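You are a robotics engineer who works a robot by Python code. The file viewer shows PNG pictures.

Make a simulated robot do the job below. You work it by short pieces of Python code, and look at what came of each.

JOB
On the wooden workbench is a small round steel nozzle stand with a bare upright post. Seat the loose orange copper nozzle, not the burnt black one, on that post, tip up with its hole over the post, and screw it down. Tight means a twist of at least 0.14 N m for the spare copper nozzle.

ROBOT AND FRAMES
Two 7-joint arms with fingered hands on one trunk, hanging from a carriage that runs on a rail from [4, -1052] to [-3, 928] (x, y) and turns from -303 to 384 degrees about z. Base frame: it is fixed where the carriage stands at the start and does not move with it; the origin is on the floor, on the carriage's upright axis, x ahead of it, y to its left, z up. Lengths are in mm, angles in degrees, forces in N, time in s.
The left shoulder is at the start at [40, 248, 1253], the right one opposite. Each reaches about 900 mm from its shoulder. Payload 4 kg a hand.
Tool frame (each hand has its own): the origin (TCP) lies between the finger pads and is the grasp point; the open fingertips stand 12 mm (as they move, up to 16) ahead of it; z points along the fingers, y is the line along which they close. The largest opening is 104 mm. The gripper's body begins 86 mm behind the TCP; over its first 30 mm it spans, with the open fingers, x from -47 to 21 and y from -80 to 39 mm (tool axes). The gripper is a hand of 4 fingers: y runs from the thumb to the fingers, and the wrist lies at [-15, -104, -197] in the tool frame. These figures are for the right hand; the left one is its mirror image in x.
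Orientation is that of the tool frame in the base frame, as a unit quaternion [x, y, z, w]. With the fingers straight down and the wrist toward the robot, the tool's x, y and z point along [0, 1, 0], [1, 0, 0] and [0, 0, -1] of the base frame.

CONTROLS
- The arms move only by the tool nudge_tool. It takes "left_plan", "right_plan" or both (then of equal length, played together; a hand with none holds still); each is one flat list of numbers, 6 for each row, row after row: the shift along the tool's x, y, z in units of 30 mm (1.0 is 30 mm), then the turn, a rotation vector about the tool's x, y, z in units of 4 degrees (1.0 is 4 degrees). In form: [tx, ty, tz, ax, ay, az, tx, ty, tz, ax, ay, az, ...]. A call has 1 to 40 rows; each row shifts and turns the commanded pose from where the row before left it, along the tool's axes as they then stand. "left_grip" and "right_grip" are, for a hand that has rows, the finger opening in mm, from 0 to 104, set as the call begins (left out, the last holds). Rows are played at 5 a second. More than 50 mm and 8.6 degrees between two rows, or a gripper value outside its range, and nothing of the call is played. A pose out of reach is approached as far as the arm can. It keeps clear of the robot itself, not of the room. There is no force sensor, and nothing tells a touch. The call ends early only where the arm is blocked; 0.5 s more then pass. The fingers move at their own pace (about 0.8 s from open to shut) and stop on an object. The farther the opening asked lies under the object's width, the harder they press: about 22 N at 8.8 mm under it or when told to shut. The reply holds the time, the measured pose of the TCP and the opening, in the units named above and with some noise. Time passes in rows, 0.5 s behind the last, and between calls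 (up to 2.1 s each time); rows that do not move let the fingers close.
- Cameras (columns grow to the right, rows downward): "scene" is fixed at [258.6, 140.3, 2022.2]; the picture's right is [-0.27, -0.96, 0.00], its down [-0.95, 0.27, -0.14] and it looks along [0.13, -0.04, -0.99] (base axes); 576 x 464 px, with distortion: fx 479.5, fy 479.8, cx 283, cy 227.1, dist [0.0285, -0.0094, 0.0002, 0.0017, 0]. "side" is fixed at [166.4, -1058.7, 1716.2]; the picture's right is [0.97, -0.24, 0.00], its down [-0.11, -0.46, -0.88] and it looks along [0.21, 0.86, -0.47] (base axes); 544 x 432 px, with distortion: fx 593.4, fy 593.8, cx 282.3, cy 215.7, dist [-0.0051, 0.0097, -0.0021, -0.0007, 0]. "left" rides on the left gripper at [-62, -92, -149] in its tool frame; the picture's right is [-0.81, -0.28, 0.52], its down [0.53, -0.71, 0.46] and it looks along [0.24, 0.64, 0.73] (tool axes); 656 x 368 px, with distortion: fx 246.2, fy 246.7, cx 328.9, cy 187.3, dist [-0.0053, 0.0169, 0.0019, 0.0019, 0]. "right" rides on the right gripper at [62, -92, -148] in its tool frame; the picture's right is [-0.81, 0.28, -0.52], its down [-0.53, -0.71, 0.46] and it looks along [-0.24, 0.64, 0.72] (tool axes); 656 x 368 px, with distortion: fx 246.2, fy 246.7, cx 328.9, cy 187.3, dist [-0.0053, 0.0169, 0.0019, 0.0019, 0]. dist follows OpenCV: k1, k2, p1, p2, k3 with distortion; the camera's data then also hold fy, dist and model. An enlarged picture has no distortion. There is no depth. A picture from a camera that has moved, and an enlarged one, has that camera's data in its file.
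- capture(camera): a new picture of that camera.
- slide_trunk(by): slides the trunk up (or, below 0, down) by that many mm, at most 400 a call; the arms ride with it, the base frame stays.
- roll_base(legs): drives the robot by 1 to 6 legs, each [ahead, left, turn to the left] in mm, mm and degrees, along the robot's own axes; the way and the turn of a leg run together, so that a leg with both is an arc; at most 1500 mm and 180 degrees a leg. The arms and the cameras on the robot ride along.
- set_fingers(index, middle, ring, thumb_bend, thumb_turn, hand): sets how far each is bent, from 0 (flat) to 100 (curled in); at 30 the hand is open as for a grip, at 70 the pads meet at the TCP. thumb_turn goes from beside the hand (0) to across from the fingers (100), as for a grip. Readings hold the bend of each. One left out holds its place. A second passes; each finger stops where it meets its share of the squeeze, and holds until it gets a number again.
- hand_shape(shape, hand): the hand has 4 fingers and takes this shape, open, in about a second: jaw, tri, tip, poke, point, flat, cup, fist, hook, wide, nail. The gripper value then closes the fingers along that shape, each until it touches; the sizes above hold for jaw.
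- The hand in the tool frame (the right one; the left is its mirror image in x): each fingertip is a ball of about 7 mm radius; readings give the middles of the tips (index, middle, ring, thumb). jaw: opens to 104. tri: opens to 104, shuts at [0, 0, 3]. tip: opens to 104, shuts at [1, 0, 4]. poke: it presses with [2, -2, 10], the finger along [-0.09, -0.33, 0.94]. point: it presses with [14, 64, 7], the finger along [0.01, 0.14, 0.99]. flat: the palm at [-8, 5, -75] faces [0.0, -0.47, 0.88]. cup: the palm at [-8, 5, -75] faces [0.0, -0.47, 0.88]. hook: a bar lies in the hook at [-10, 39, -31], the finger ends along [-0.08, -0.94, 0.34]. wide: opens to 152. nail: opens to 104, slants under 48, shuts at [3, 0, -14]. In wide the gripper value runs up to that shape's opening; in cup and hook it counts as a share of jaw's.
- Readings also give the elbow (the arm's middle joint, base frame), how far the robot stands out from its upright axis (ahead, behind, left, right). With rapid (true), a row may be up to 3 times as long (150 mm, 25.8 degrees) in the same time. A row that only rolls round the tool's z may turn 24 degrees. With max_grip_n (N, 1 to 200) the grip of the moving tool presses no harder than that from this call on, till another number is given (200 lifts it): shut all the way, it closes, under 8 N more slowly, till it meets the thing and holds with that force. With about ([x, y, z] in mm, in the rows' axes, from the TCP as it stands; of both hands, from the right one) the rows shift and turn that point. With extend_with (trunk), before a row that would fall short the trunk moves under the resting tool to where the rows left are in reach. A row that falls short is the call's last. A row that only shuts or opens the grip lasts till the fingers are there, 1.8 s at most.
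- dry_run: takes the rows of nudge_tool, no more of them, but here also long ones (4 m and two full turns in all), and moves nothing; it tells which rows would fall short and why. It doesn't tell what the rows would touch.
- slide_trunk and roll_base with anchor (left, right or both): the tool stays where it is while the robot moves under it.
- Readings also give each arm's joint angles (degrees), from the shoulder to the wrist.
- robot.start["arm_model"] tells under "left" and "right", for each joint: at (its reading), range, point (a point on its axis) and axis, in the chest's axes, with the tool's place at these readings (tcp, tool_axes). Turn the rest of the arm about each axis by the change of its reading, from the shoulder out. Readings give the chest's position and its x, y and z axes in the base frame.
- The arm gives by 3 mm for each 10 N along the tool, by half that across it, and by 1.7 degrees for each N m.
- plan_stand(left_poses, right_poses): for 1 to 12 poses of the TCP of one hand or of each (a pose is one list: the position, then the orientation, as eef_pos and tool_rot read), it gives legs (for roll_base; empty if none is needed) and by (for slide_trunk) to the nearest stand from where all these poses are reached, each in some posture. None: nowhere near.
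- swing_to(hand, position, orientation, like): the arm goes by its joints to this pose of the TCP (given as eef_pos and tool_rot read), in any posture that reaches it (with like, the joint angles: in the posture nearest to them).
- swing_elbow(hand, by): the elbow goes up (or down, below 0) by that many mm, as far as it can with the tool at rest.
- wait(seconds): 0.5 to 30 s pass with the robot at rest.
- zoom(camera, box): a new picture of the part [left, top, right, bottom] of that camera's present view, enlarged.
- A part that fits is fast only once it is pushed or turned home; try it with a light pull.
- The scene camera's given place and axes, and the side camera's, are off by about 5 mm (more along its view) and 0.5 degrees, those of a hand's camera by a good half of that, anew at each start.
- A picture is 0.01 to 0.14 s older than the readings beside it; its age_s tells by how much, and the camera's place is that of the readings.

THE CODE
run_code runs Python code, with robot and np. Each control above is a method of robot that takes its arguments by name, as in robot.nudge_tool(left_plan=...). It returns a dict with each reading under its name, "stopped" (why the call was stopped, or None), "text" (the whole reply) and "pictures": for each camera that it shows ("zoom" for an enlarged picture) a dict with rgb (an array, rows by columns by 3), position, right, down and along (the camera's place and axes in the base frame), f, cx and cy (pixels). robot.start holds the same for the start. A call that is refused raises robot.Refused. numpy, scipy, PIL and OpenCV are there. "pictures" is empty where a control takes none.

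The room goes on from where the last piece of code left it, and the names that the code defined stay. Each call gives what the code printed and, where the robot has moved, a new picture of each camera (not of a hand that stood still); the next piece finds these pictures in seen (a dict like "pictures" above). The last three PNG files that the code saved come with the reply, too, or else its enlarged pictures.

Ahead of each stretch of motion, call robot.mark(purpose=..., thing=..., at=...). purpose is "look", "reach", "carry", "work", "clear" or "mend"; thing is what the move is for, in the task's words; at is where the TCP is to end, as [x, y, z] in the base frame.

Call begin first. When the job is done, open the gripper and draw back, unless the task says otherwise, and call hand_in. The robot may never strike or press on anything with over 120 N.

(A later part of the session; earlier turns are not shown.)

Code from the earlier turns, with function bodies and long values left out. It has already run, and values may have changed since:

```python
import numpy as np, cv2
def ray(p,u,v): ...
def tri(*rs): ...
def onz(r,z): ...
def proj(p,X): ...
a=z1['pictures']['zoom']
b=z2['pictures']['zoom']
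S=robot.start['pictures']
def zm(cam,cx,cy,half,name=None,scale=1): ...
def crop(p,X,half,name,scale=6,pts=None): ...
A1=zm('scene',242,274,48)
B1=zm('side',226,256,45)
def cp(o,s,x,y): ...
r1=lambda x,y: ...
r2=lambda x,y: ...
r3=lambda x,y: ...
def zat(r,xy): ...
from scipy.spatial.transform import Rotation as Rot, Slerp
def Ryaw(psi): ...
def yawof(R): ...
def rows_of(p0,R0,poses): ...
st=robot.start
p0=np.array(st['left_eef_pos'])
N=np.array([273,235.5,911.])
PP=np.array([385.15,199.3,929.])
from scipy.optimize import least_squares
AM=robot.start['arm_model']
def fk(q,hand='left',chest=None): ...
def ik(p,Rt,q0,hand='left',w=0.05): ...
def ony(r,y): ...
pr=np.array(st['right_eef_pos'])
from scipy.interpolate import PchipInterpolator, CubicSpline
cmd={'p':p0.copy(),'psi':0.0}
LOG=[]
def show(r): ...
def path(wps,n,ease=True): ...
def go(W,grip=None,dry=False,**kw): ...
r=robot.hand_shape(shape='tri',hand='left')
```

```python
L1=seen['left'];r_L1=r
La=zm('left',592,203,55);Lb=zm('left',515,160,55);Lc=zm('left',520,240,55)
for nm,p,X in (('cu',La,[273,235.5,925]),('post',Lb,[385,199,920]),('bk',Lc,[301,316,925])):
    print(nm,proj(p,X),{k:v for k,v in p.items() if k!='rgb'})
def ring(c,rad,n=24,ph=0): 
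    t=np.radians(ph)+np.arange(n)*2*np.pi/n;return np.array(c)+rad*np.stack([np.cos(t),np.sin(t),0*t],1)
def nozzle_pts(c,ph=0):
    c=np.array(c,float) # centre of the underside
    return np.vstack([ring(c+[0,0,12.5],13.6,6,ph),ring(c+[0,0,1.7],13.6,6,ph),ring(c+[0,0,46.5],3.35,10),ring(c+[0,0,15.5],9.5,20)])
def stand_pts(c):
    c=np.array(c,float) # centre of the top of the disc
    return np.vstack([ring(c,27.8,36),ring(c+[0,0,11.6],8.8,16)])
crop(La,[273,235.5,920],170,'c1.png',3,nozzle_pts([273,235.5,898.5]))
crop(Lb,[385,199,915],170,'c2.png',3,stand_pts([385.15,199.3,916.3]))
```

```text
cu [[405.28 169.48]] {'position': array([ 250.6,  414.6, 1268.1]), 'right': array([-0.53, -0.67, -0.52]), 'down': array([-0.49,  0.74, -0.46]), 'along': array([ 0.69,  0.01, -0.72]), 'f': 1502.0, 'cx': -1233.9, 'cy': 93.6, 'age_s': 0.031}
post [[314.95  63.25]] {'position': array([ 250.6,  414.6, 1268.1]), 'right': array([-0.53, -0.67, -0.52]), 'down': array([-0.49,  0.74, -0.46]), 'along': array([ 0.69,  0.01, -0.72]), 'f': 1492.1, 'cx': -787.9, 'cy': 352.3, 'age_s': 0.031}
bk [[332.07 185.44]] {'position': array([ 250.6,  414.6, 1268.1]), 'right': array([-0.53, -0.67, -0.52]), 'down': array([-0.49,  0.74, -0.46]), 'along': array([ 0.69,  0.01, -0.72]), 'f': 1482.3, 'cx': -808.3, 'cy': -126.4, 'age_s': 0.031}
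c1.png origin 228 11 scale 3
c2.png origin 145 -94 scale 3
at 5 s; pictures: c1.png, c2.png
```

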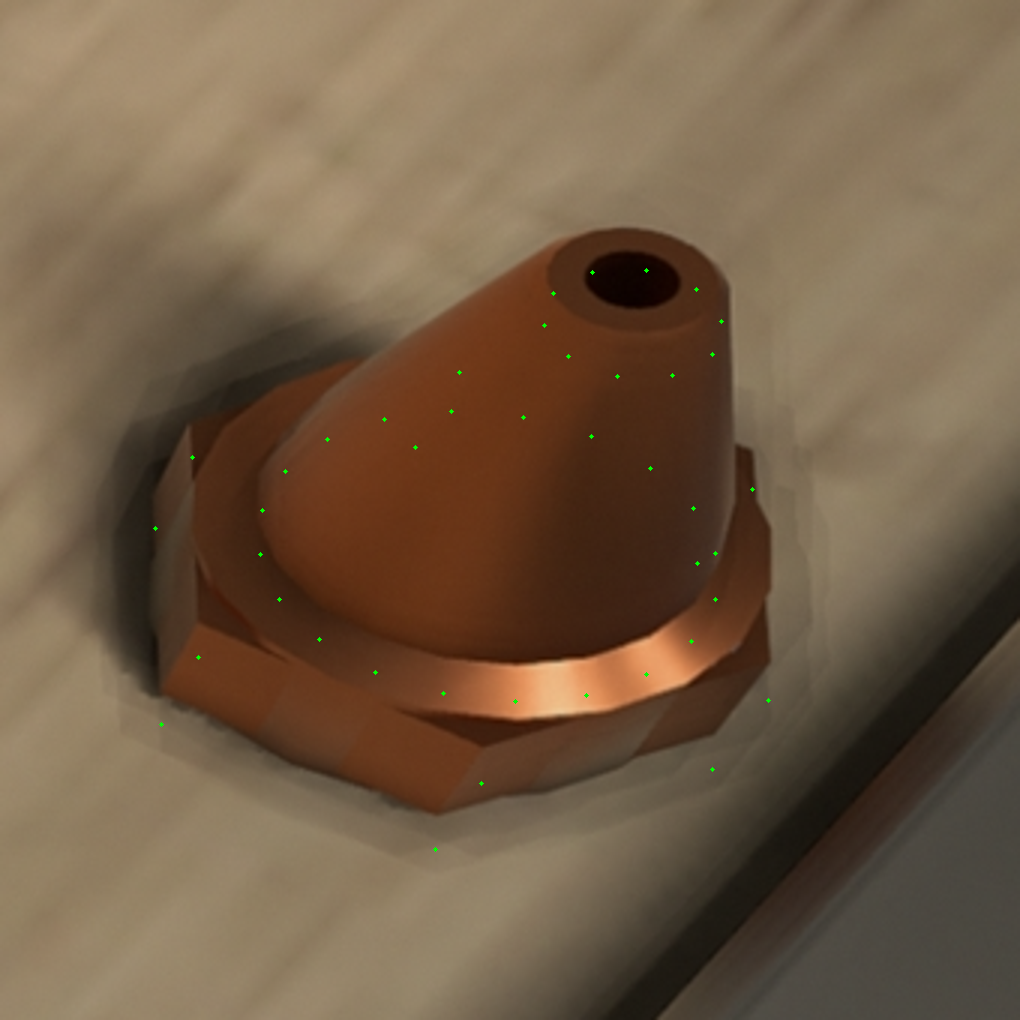

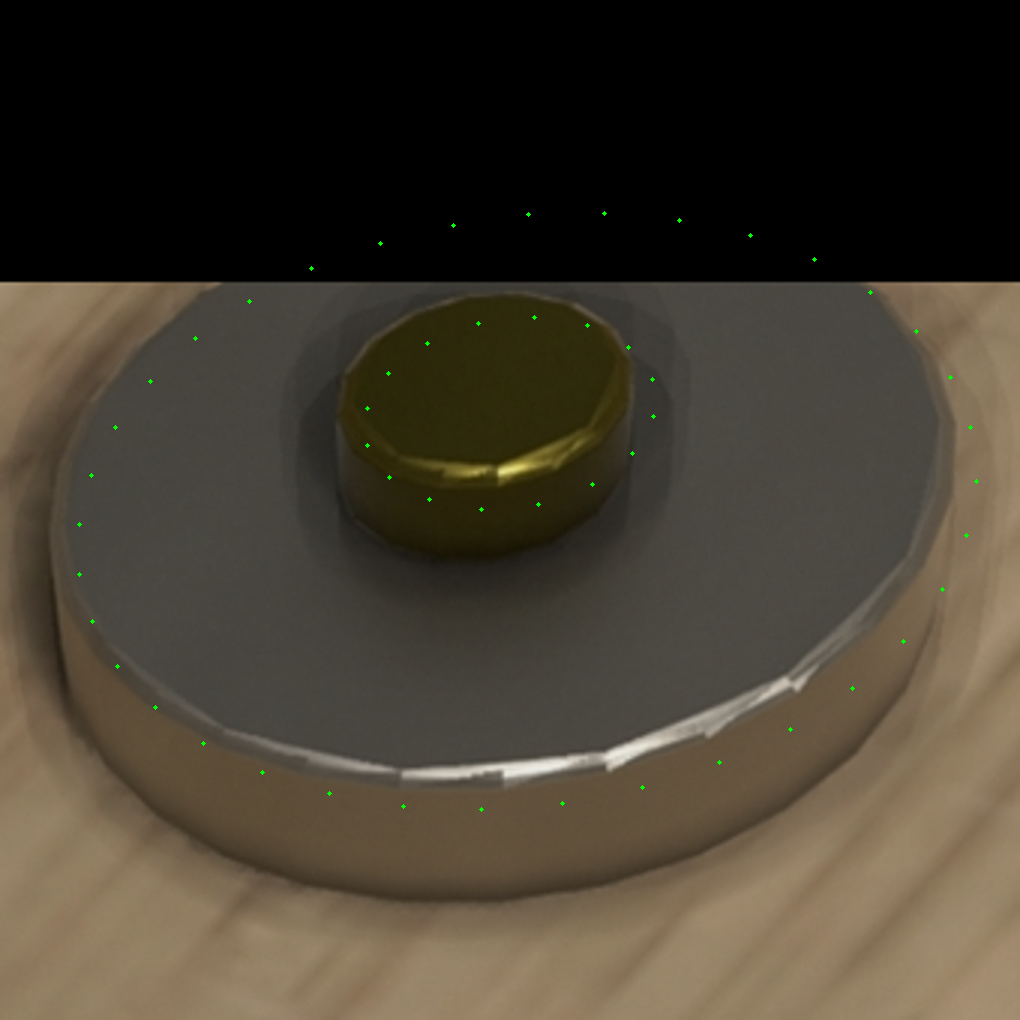

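```python
OBS=[]  # (name, picture, pixel)
OBS.append(('tip',La,cp((228,11),3,632.5,279)))
OBS.append(('post',Lb,cp((145,-94),3,486,388)))
OBS.append(('tip',A1,cp((232,331),8,351,404)));OBS.append(('tip',B1,cp((65,144),6,366,113)))
OBS.append(('post',B1,cp((329,161),5,398,240)));OBS.append(('post',a,(337,131.5)))
robot.mark(purpose='reach',thing='orange copper nozzle',at=[273,235.5,911])
W=path([[285,262,1020,-78],[273,235.5,955,-90]],14)
print(np.round(W))
r=go(W,grip=48)
```

```text
[[ 355.  429. 1120.  -23.]
 [ 349.  414. 1118.  -27.]
 [ 343.  397. 1115.  -32.]
 [ 335.  379. 1110.  -37.]
 [ 327.  360. 1102.  -43.]
 [ 319.  341. 1091.  -49.]
 [ 311.  323. 1079.  -55.]
 [ 304.  305. 1065.  -62.]
 [ 297.  289. 1049.  -68.]
 [ 290.  274. 1034.  -73.]
 [ 284.  261. 1018.  -79.]
 [ 280.  250.  997.  -83.]
 [ 276.  242.  973.  -87.]
 [ 273.  235.  955.  -90.]]
t 8.7 stopped None | pos [270.0, 235.1, 954.7] cmd [273.  235.5 955. ] | yaw -90.0 cmd -90.0 zaxis [-0.004, -0.0, -1.0]
  width 47.5 bend [52.0, 51.0, 95.0, 52.0, 100.0] tips [[-8.8, 31.2, 4.0], [7.9, 31.5, 4.3], [24.8, -7.2, -55.4], [-0.6, -31.8, 2.4]]
  joints [-27.1, 40.2, 0.7, 127.2, 70.0, -79.3, -69.7] elbow [-45.2, 457.2, 1156.4] chest [-0.1, -0.5, 1392.9]
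at 9 s; pictures: scene, left, side
```

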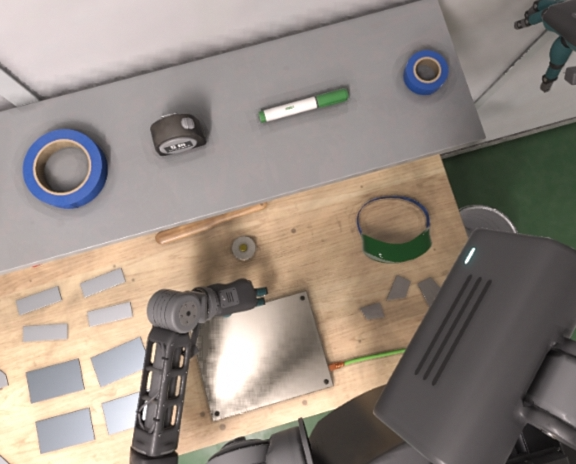

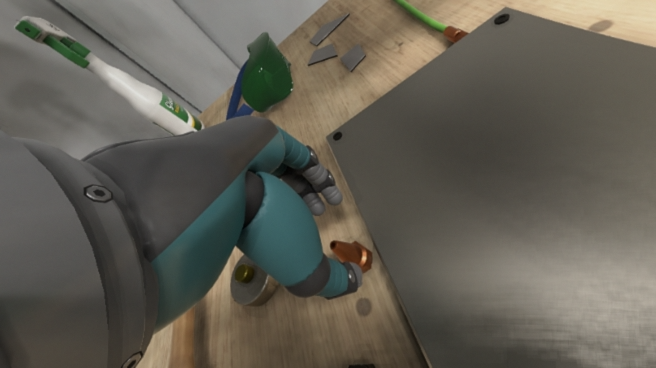

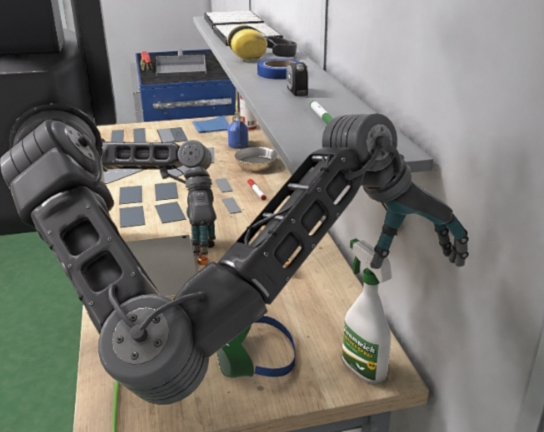

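```python
c_=robot.capture(camera='left');print(c_['text'])
Ld=zm('left',340,235,90);Le=zm('left',352,255,55);Lf=zm('left',252,280,55);Lg=zm('left',322,195,55)
Sd=zm('side',203,245,45)
for p in (Ld,Le,Lf,Lg):print(p['position'])
Rm=Rot.from_quat(r['left_tool_rot']).as_matrix();pm=np.array(r['left_eef_pos'])
tips=pm+np.array(r['left_fingertips'])@Rm.T
crop(Le,[273,235.5,920],170,'c1.png',3,nozzle_pts([273,235.5,898.5]))
crop(Lf,[385,199,915],170,'c2.png',3,stand_pts([385.15,199.3,916.3]))
crop(Sd,[273,220,945],130,'c3.png',4,np.vstack([tips,nozzle_pts([273,235.5,898.5])]))
```

```text
taken
[ 209.4  327.7 1103.2]
[ 209.4  327.7 1103.2]
[ 209.4  327.7 1103.2]
[ 209.4  327.7 1103.2]
c1.png origin 141 -19 scale 3
c2.png origin 161 -42 scale 3
c3.png origin 140 118 scale 4
at 9 s; pictures: c1.png, c2.png, c3.png
```

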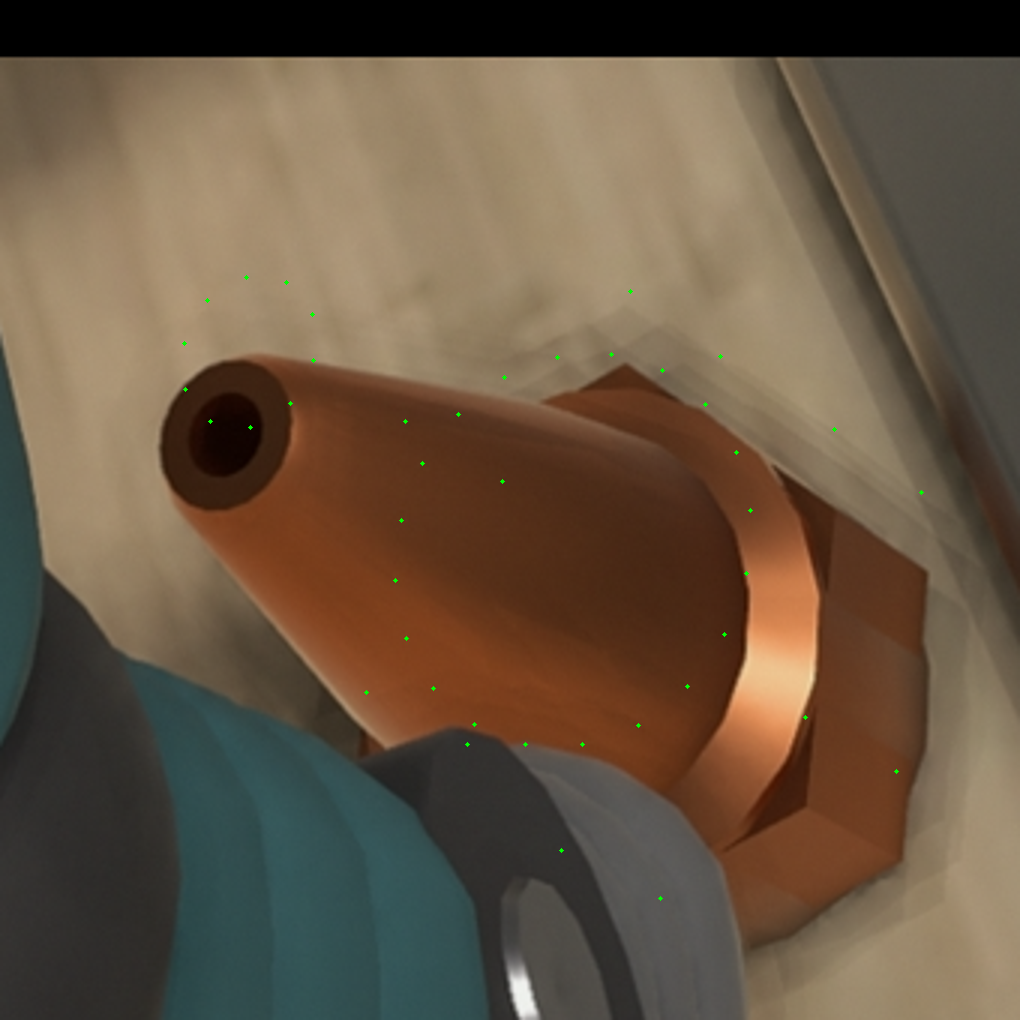

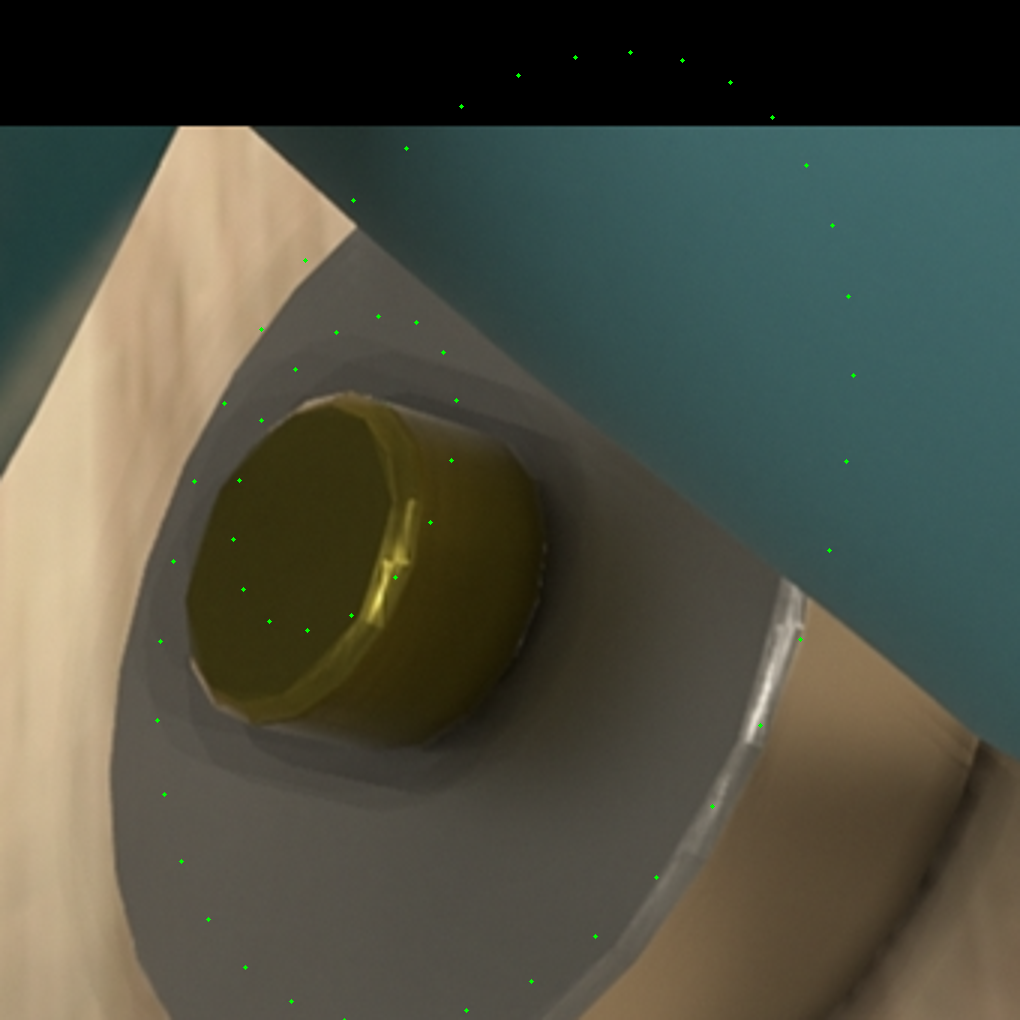

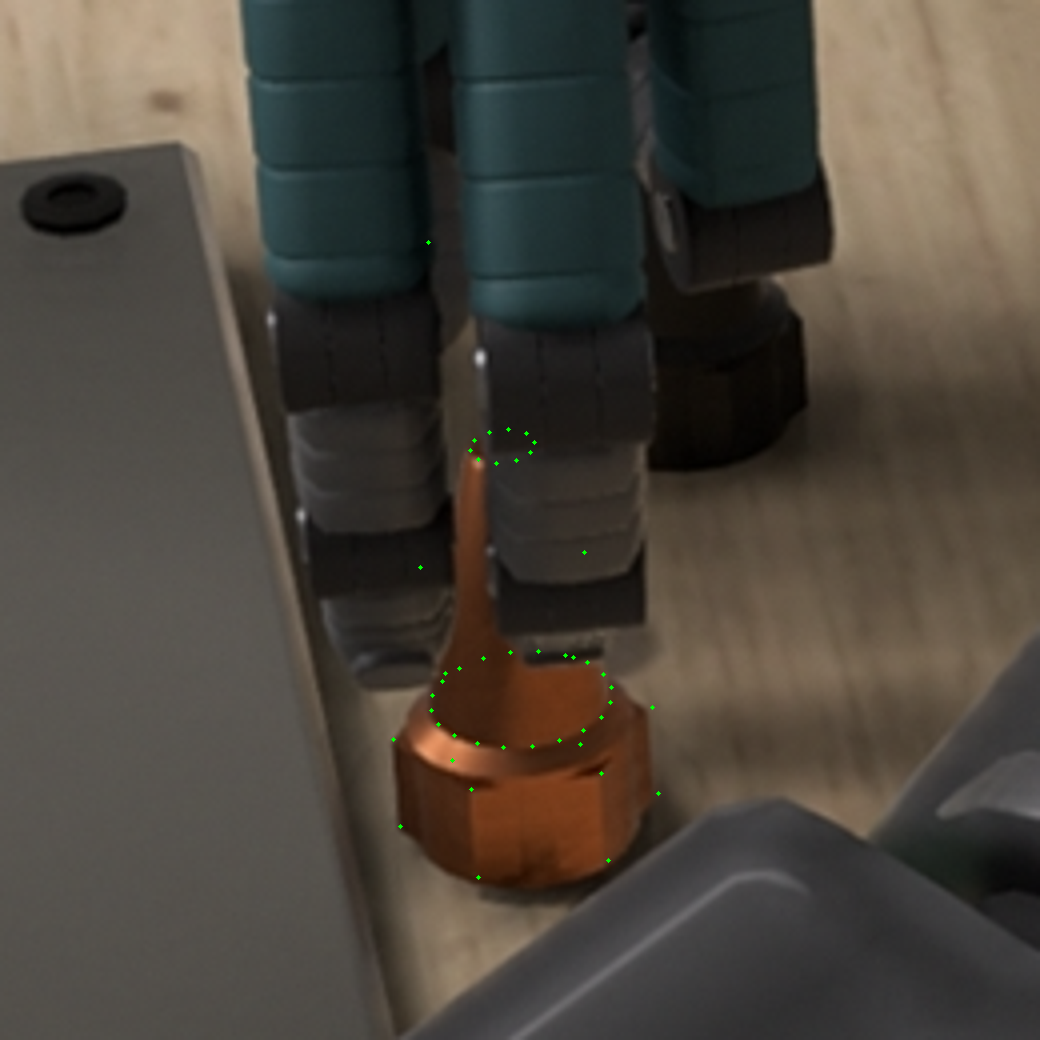

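```python
OBS.append(('tip',Le,cp((141,-19),3,226,435)))
OBS.append(('post',Lf,cp((161,-42),3,296,556)))
print(seen['left']['position'],seen['left']['age_s'],r['pictures']['left']['position'] if r['pictures'] else None)
def toolpose(p):
    # tool pose from the hand camera's given pose
    C=np.stack([p['right'],p['down'],p['along']],1)
    R=C@CT.T;u,_,vt=np.linalg.svd(R);R=u@vt
    return p['position']-R@cT,R
p=S['left'];Rs_=Rot.from_quat(st['left_tool_rot']).as_matrix()
CT=Rs_.T@np.stack([p['right'],p['down'],p['along']],1);cT=Rs_.T@(p['position']-p0);print(CT,cT)
for rr in LOG:
    if rr['pictures'] and 'left' in rr['pictures']:
        p=rr['pictures']['left'];R_=Rot.from_quat(rr['left_tool_rot']).as_matrix();print(R_.T@(p['position']-np.array(rr['left_eef_pos'])))
pm,Rm=toolpose(Lg);print(pm,Rm)
tips=pm+np.array(r['left_fingertips'])@Rm.T
def ballpts(p,c,rad=7,n=20):
    d=c-p['position'];d/=np.linalg.norm(d);u=np.cross(d,p['down']);u/=np.linalg.norm(u);v=np.cross(d,u)
    t=np.arange(n)*2*np.pi/n;return np.vstack([c+rad*(np.outer(np.cos(t),u)+np.outer(np.sin(t),v)),c])
crop(Lg,(tips[0]+tips[1])/2,150,'c1.png',3,np.vstack([ballpts(Lg,tips[0]),ballpts(Lg,tips[1])]))
Lh=zm('left',345,277,55)
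crop(Lh,tips[3],150,'c2.png',3,ballpts(Lh,tips[3]))
crop(Sd,(tips[0]+tips[1])/2,70,'c3.png',7,np.vstack([ballpts(Sd,tips[0]),ballpts(Sd,tips[1])]))
```

```text
[ 209.4  327.7 1103.2] 0.043 None
[[-0.81  0.53  0.24]
 [-0.28 -0.71  0.64]
 [ 0.51  0.46  0.73]] [ -60.06  -92.18 -148.32]
[269.33 235.4  954.91] [[ 1.  0. -0.]
 [ 0. -1. -0.]
 [-0.  0. -1.]]
c1.png origin 190 86 scale 3
c2.png origin 197 21 scale 3
c3.png origin 193 187 scale 7
at 9 s; pictures: c1.png, c2.png, c3.png
```

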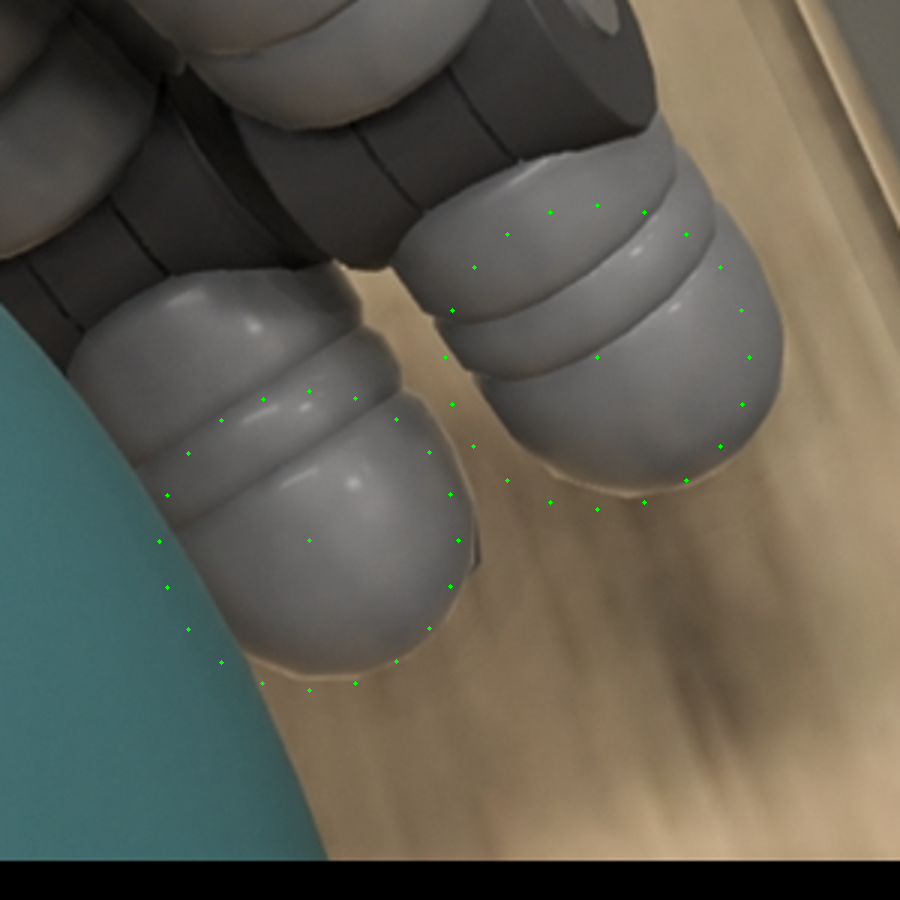

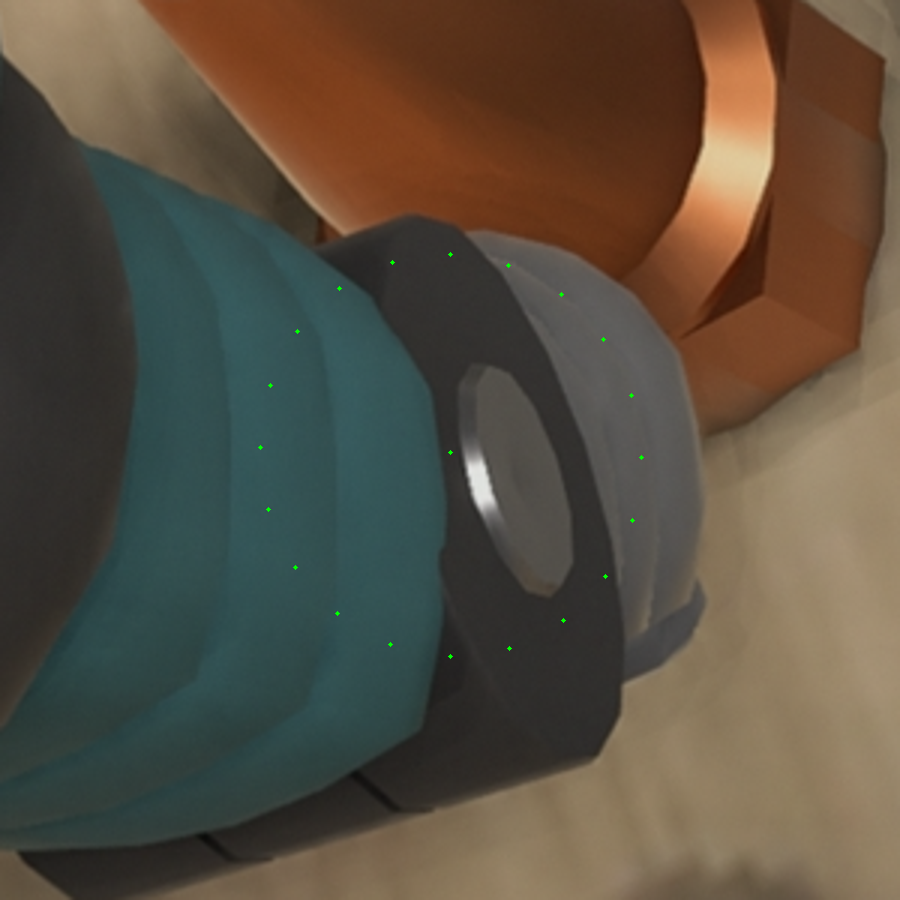

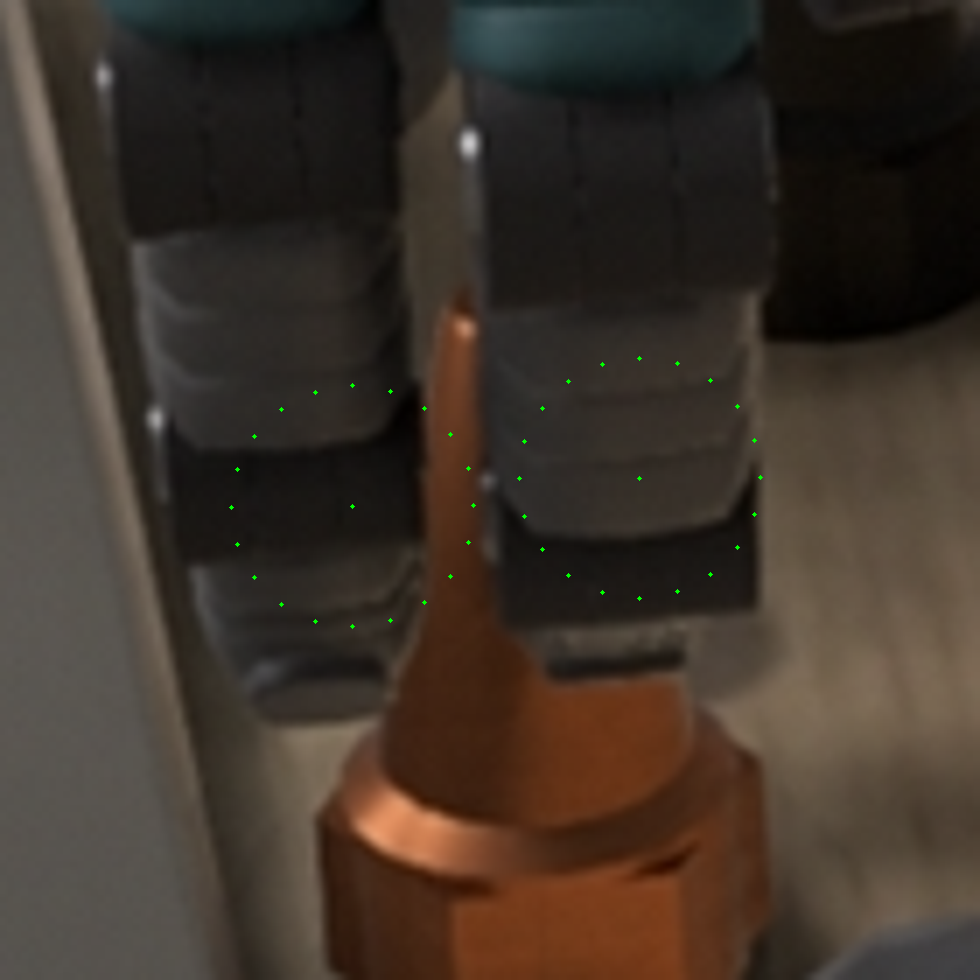

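```python
rr=LOG[2];R_=Rot.from_quat(rr['left_tool_rot']).as_matrix();print('cT at stop1',R_.T@(La['position']-np.array(rr['left_eef_pos'])))
p=S['right'];R_=Rot.from_quat(st['right_tool_rot']).as_matrix();print('cT right',R_.T@(p['position']-np.array(st['right_eef_pos'])))
# hex top vertices (angle in base frame) 
OBS+= [('h%d'%an,A1,cp((232,331),8,*q)) for an,q in zip((0,300,240,180,120,60),[(345,125),(622,203),(695,470),(492,678),(215,603),(142,338)])]
OBS+= [('h180',B1,cp((65,144),6,208,555)),('h240',B1,cp((65,144),6,325,622)),('h0',B1,cp((65,144),6,587,510))]
OBS+= [('h0',La,cp((228,11),3,189,425)),('h60',La,cp((228,11),3,197,622)),('h120',La,cp((228,11),3,484,746)),('h240',La,cp((228,11),3,752,449))]
OBS+= [('h300',Le,cp((141,-19),3,625,364)),('h240',Le,cp((141,-19),3,836,513)),('h180',Le,cp((141,-19),3,806,806))]
OBS+= [('bk',a,(138.5,370)),('bk',b,(156.5,112))]
FT=[(Lg,cp((190,86),3,629,340),np.array(r['left_fingertips'][0]),3.0),(Lg,cp((190,86),3,325,526),np.array(r['left_fingertips'][1]),3.0),
    (Sd,cp((193,187),7,320,595),np.array(r['left_fingertips'][0]),2.0),(Sd,cp((193,187),7,617,555),np.array(r['left_fingertips'][1]),2.0)]
FTpose=Lg
Sc=zm('scene',250,290,48)
crop(Sc,(tips[0]+tips[1])/2,70,'c3.png',7,np.vstack([ballpts(Sc,tips[0]),ballpts(Sc,tips[1])]))
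crop(Lc,[301,316,925],150,'c1.png',3)
def camname(p):
    if abs(p['position'][2]-2022.2)<.1: return 'scene'
    if abs(p['position'][2]-1716.2)<.1: return 'side'
    return 'left'
def key(p): return tuple(np.round(p['position'],1))
def corr(p,x,dx=None):
    C=np.stack([p['right'],p['down'],p['along']],1)
    pos=p['position']+C@x[:3];C2=C@Rot.from_rotvec(np.radians(x[3:])).as_matrix()
    if dx is not None:
        t0,_=toolpose(p);Rd=Rot.from_rotvec(np.radians(dx[3:])).as_matrix();pos=t0+Rd@(pos-t0)+dx[:3];C2=Rd@C2
    q=dict(p);q.update(position=pos,right=C2[:,0],down=C2[:,1],along=C2[:,2]);return q
def BA(verbose=True):
    global CAM,PTS,DX
    names=sorted({o[0] for o in OBS});keys=sorted({key(o[1]) for o in OBS if camname(o[1])=='left'})
    X0=[tri(*[ray(o[1],*o[2]) for o in OBS if o[0]==n])[0] for n in names]
    def un(x): return dict(scene=x[:6],side=x[6:12],left=x[12:18]),dict(zip(keys,x[18:18+6*len(keys)].reshape(-1,6))),dict(zip(names,x[18+6*len(keys):].reshape(-1,3)))
    def f(x):
        c,d,P=un(x);res=[]
        for n,p,uv in OBS:
            cn=camname(p);res+=list((proj(corr(p,c[cn],d.get(key(p))),P[n])[0]-uv)/(1.0 if cn!='left' else 1.5))
        for p,uv,t,sg in FT:
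            cn=camname(p);pm_,Rm_=toolpose(FTpose);dx=d[key(FTpose)]
            X=pm_+dx[:3]+Rot.from_rotvec(np.radians(dx[3:])).as_matrix()@Rm_@t
            res+=list((proj(corr(p,c[cn],d.get(key(p))),X)[0]-uv)/sg)
        res+=list(c['scene']/[4,4,7,.4,.4,.4])+list(c['side']/[4,4,7,.4,.4,.4])+list(c['left']/[2,2,3,.25,.25,.25])
        for k in keys: res+=list(d[k]/[.4,.4,.4,.08,.08,.08])
        return np.array(res)
    s=least_squares(f,np.r_[np.zeros(18+6*len(keys)),np.ravel(X0)])
    CAM,DX,PTS=un(s.x);sd=np.sqrt(np.diag(np.linalg.inv(s.jac.T@s.jac)));_,_,SD=un(sd)
    if verbose:
        print(CAM);print(DX)
        for n in names:print(n,PTS[n],'+-',SD[n])
        print('res',np.round(s.fun[:2*(len(OBS)+len(FT))],1))
BA()
```

```text
cT at stop1 [ -60.44  -92.62 -148.47]
cT right [  60.6  -92.5 -147.1]
c3.png origin 242 204 scale 7
c1.png origin 182 35 scale 3
{'scene': array([  3.49,  -1.81, -12.4 ,  -0.19,  -0.22,   2.24]), 'side': array([-4.64,  1.31,  7.26,  0.14,  0.3 ,  0.75]), 'left': array([-0.35,  4.87,  6.61,  0.9 , -0.32,  0.49])}
{(np.float64(209.4), np.float64(327.7), np.float64(1103.2)): array([ 1.32, -0.38, -0.5 , -0.24,  0.08,  0.36]), (np.float64(250.6), np.float64(414.6), np.float64(1268.1)): array([-1.28,  0.4 ,  0.48,  0.15,  0.1 , -0.41])}
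bk [306.4  323.39 945.31] +- [0.67 0.84 1.05]
h0 [289.39 242.55 912.27] +- [0.51 0.57 0.77]
h120 [269.26 255.43 914.94] +- [0.5  0.63 1.17]
h180 [268.61 247.91 910.85] +- [0.49 0.54 0.78]
h240 [267.68 233.43 908.96] +- [0.49 0.55 0.75]
h300 [273.68 227.23 912.51] +- [0.53 0.63 1.  ]
h60 [282.6  255.11 914.61] +- [0.51 0.62 1.16]
post [387.5  203.17 929.26] +- [0.63 0.68 0.81]
tip [276.17 241.57 948.72] +- [0.47 0.54 0.69]
res [  2.1  -9.    0.6  -5.6   3.3  -2.5  -2.2  -3.1  -1.8   0.8  -1.7  -0.6   5.2   6.6   2.2   2.8   0.7  -0.8  15.6  16.   -3.4   2.3 -14.7 -14.3
  -0.1  -0.3  -0.3  -0.5  10.8  -4.5  -6.2   6.2  -1.7  -0.2  -0.6   0.1   0.3   0.2   0.1   0.1  -2.3  15.1  -7.8   9.5 -13.6  -7.3  11.6 -10.8
   0.2   0.8   0.8  -0.1   0.4  -2.    1.2  -1.    0.5   0.7  -0.1   1.2]
at 9 s; pictures: c3.png, c1.png
```

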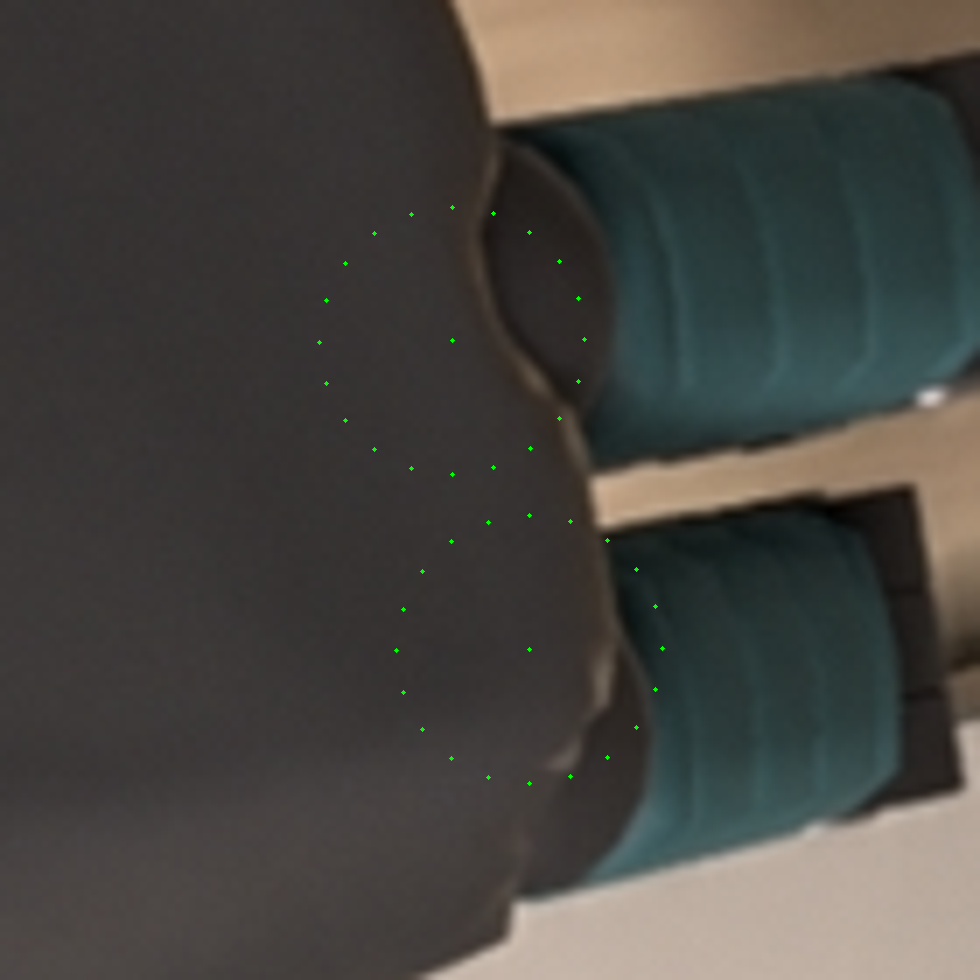

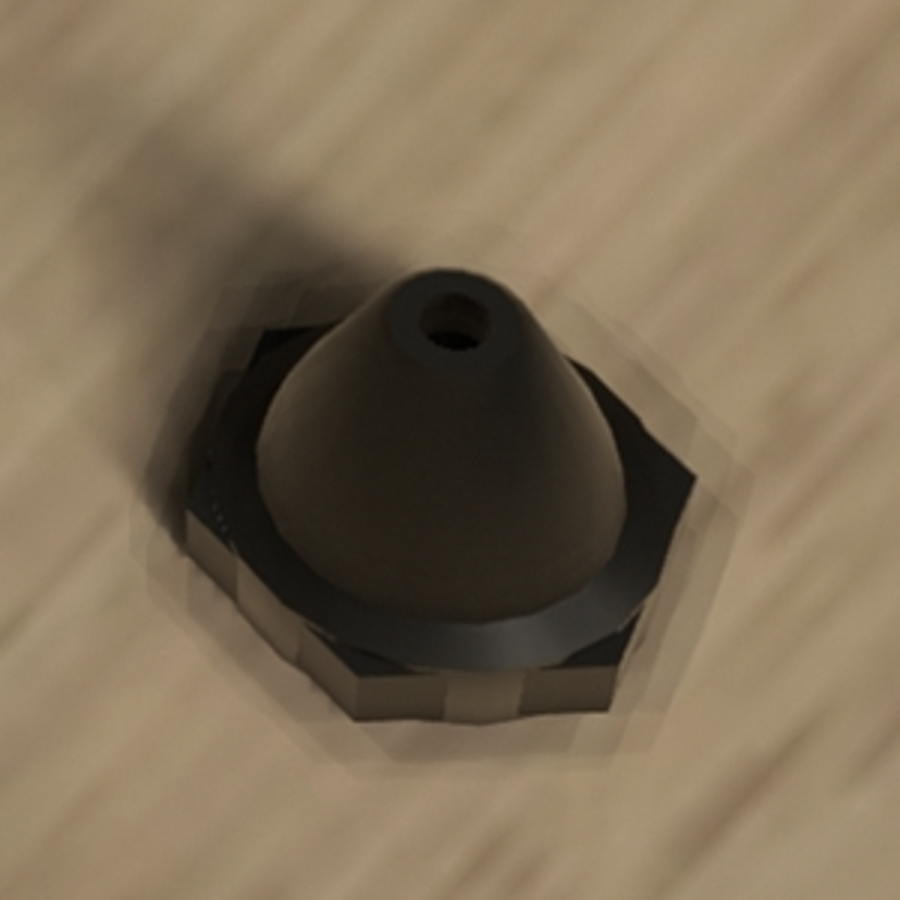

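```python
m={'h300':'h240','h240':'h180','h180':'h120'}
OBS=[(m[n],p,uv) if (p is Le and n in m) else (n,p,uv) for n,p,uv in OBS]
OBS.append(('bk',Lc,cp((182,35),3,454,321)))
cT=np.array([-60.4,-92.5,-147.9])
BA()
print('hex centre',np.mean([PTS['h%d'%k] for k in range(0,360,60)],0),'tool',toolpose(Lg)[0],DX[key(Lg)])
```

```text
{'scene': array([-0.55, -0.24, -0.31,  0.07, -0.2 ,  0.09]), 'side': array([-0.17, -0.27,  2.82,  0.16,  0.09,  0.17]), 'left': array([-1.68,  0.88,  3.06,  0.05, -0.02,  0.21])}
{(np.float64(209.4), np.float64(327.7), np.float64(1103.2)): array([ 0.11, -0.19,  0.04, -0.  ,  0.01,  0.03]), (np.float64(250.6), np.float64(414.6), np.float64(1268.1)): array([-0.11,  0.18, -0.04,  0.02, -0.  , -0.05])}
bk [303.85 319.03 948.13] +- [0.49 0.49 0.87]
h0 [289.26 239.19 914.11] +- [0.51 0.56 0.77]
h120 [269.06 250.99 914.94] +- [0.49 0.58 0.97]
h180 [262.43 239.34 914.31] +- [0.49 0.55 0.77]
h240 [269.11 227.56 914.71] +- [0.49 0.55 0.74]
h300 [   57.73  -606.63 11584.2 ] +- [6.66e+07 2.47e+08 3.17e+09]
h60 [282.49 251.17 915.25] +- [0.51 0.61 1.14]
post [387.66 203.21 930.59] +- [0.61 0.67 0.81]
tip [275.85 239.15 948.55] +- [0.47 0.53 0.69]
res [-0.2  0.1  0.2 -0.8  0.4  0.4  0.4 -0.3 -0.5  0.2 -0.3 -0.4  0.  -0.   0.2  0.5  0.3  0.5 -0.   0.  -0.6  0.1 -0.3 -0.5  0.3  0.5 -0.2 -0.4  0.
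 -0.1 -0.2  0.4  0.7 -0.2 -0.   0.1  0.2  0.1 -0.2  0.3 -0.1  0.2 -0.3 -0.3  0.2 -0.2 -0.3 -0.   0.2 -0.4 -0.1 -0.2  0.   0.2 -0.6 -0.2  0.8  0.1
  0.1 -0.4 -0.5  0.4]
hex centre [ 238.35  100.27 2692.92] tool [269.67 235.08 955.32] [ 0.11 -0.19  0.04 -0.    0.01  0.03]
at 9 s; pictures: none, as the robot has not moved
```

```python
OBS=[o for o in OBS if o[0]!='h300']
def here():
    p=robot.zoom(camera='left',box=[292,205,402,267])['pictures']['zoom'];return toolpose(p)
cmd['p']=np.array([269.8,234.9,955.3])   # re-zero my bookkeeping on the measured pose
robot.mark(purpose='reach',thing='orange copper nozzle',at=[276.2,239.2,914.7])
r=go(path([[275.6,238.8,935,-90],[276.2,239.2,914.7,-90]],6),grip=36)
```

```text
t 10.3 stopped None | pos [277.1, 239.8, 913.7] cmd [276.2 239.2 914.7] | yaw -90.1 cmd -90.0 zaxis [-0.004, 0.0, -1.0]
  width 35.5 bend [56.0, 56.0, 95.0, 57.0, 100.0] tips [[-9.0, 24.9, 3.5], [9.0, 24.8, 3.6], [24.8, -7.2, -55.4], [0.5, -25.8, 2.2]]
  joints [-25.4, 39.1, -2.7, 120.2, 68.9, -76.3, -74.8] elbow [-43.1, 452.6, 1150.9] chest [0.0, -0.5, 1392.9]
at 10 s; pictures: scene, left, side
```

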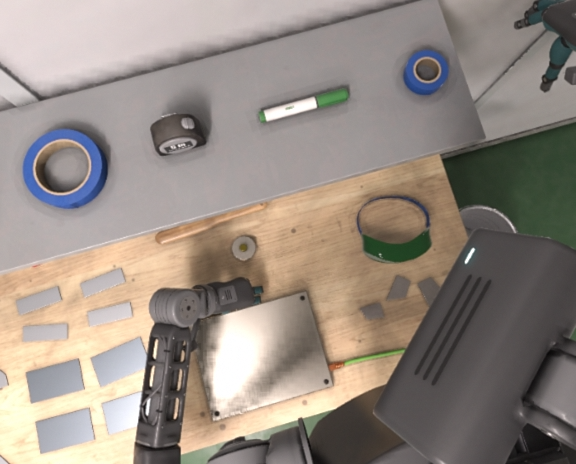

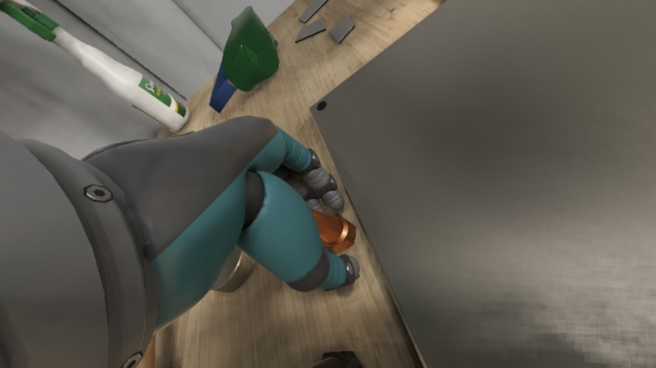

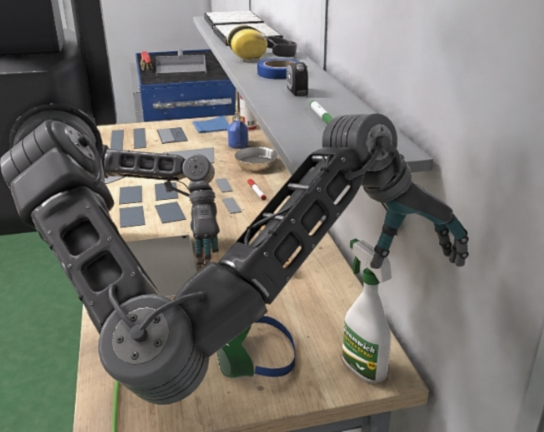

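```python
L2=zm('left',335,235,62);S2=zm('side',205,250,45)
pm,Rm=toolpose(L2);print(pm,Rm[:,2],yawof(Rm))
tips=pm+np.array(r['left_fingertips'])@Rm.T;print(tips)
L2c=corr(L2,CAM['left']);S2c=corr(S2,CAM['side'])
crop(L2c,[276,236,925],220,'c1.png',2,np.vstack([nozzle_pts([275.8,239.2,902]),ballpts(L2c,tips[0]),ballpts(L2c,tips[1])]))
crop(S2c,[276,230,925],90,'c2.png',5,np.vstack([nozzle_pts([275.8,239.2,902]),ballpts(S2c,tips[0]),ballpts(S2c,tips[1])]))
```

```text
[276.99 241.32 914.99] [-0. -0. -1.] -90.06756510641792
[[267.96 216.42 911.53]
 [285.96 216.5  911.42]
 [301.84 248.57 970.37]
 [277.52 267.12 912.76]]
c1.png origin 57 -106 scale 2
c2.png origin 170 168 scale 5
at 10 s; pictures: c1.png, c2.png
```

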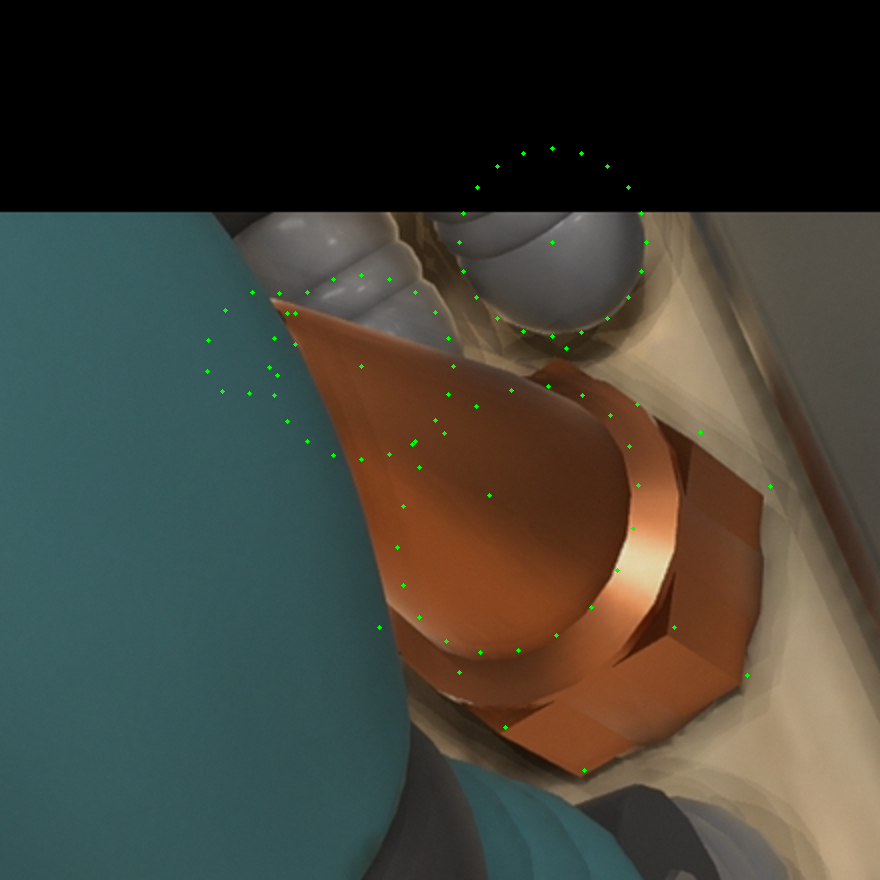

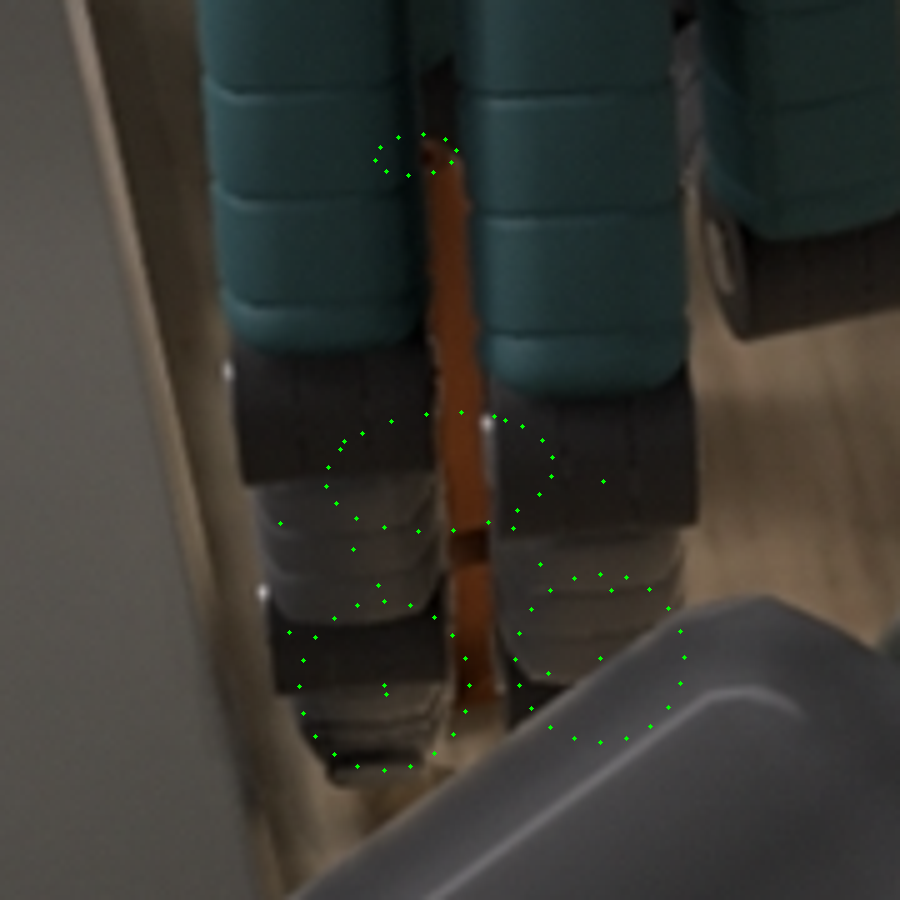

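```python
def hold(n=1,**kw): return go(np.array([[*cmd['p'],cmd['psi']]]*n),**kw)
robot.mark(purpose='reach',thing='orange copper nozzle',at=[276.0,239.0,913.9])
r=go(np.array([[276.0,238.9,913.9,-90]]*4),grip=0,max_grip_n=7)
r=hold(1,grip=0,max_grip_n=20)
L3=zm('left',335,235,62);S3=zm('side',205,250,45)
pm,Rm=toolpose(L3);print(pm,Rm[:,2],yawof(Rm))
tips=pm+np.array(r['left_fingertips'])@Rm.T;print(tips)
L3c=corr(L3,CAM['left']);S3c=corr(S3,CAM['side'])
crop(L3c,[276,240,922],180,'c1.png',3,np.vstack([nozzle_pts([275.8,239.2,902]),ballpts(L3c,tips[0]),ballpts(L3c,tips[1])]))
crop(S3c,[276,230,925],90,'c2.png',5,np.vstack([nozzle_pts([275.8,239.2,902]),ballpts(S3c,tips[0]),ballpts(S3c,tips[1])]))
```

```text
t 12.3 stopped None | pos [277.5, 239.2, 913.2] cmd [276.  238.9 913.9] | yaw -90.2 cmd -90.0 zaxis [-0.004, 0.0, -1.0]
  width 14.8 bend [64.0, 64.0, 100.0, 63.0, 100.0] tips [[-8.3, 14.0, 3.8], [9.2, 14.2, 3.4], [24.3, -6.8, -62.7], [-0.3, -16.9, 2.1]]
  joints [-25.4, 39.0, -2.8, 120.3, 68.8, -76.3, -74.7] elbow [-40.1, 450.1, 1148.3] chest [0.0, -0.5, 1392.8]
t 13.0 stopped None | pos [277.6, 239.2, 913.2] cmd [276.  238.9 913.9] | yaw -90.2 cmd -90.0 zaxis [-0.004, 0.0, -1.0]
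  width 14.9 bend [64.0, 64.0, 100.0, 63.0, 100.0] tips [[-7.8, 13.8, 3.6], [9.3, 13.6, 4.7], [25.2, -4.9, -64.7], [1.0, -16.8, 2.5]]
  joints [-25.4, 39.0, -2.8, 120.3, 68.8, -76.3, -74.7] elbow [-40.1, 450.1, 1148.3] chest [0.0, -0.5, 1392.9]
[277.33 241.26 914.2 ] [-0. -0. -1.] -90.01928404180099
[[269.51 227.46 910.64]
 [286.61 227.65 909.5 ]
 [302.68 246.25 978.83]
 [278.32 258.06 911.67]]
c1.png origin 117 -37 scale 3
c2.png origin 170 168 scale 5
at 13 s; pictures: scene, left, side, c1.png, c2.png
```

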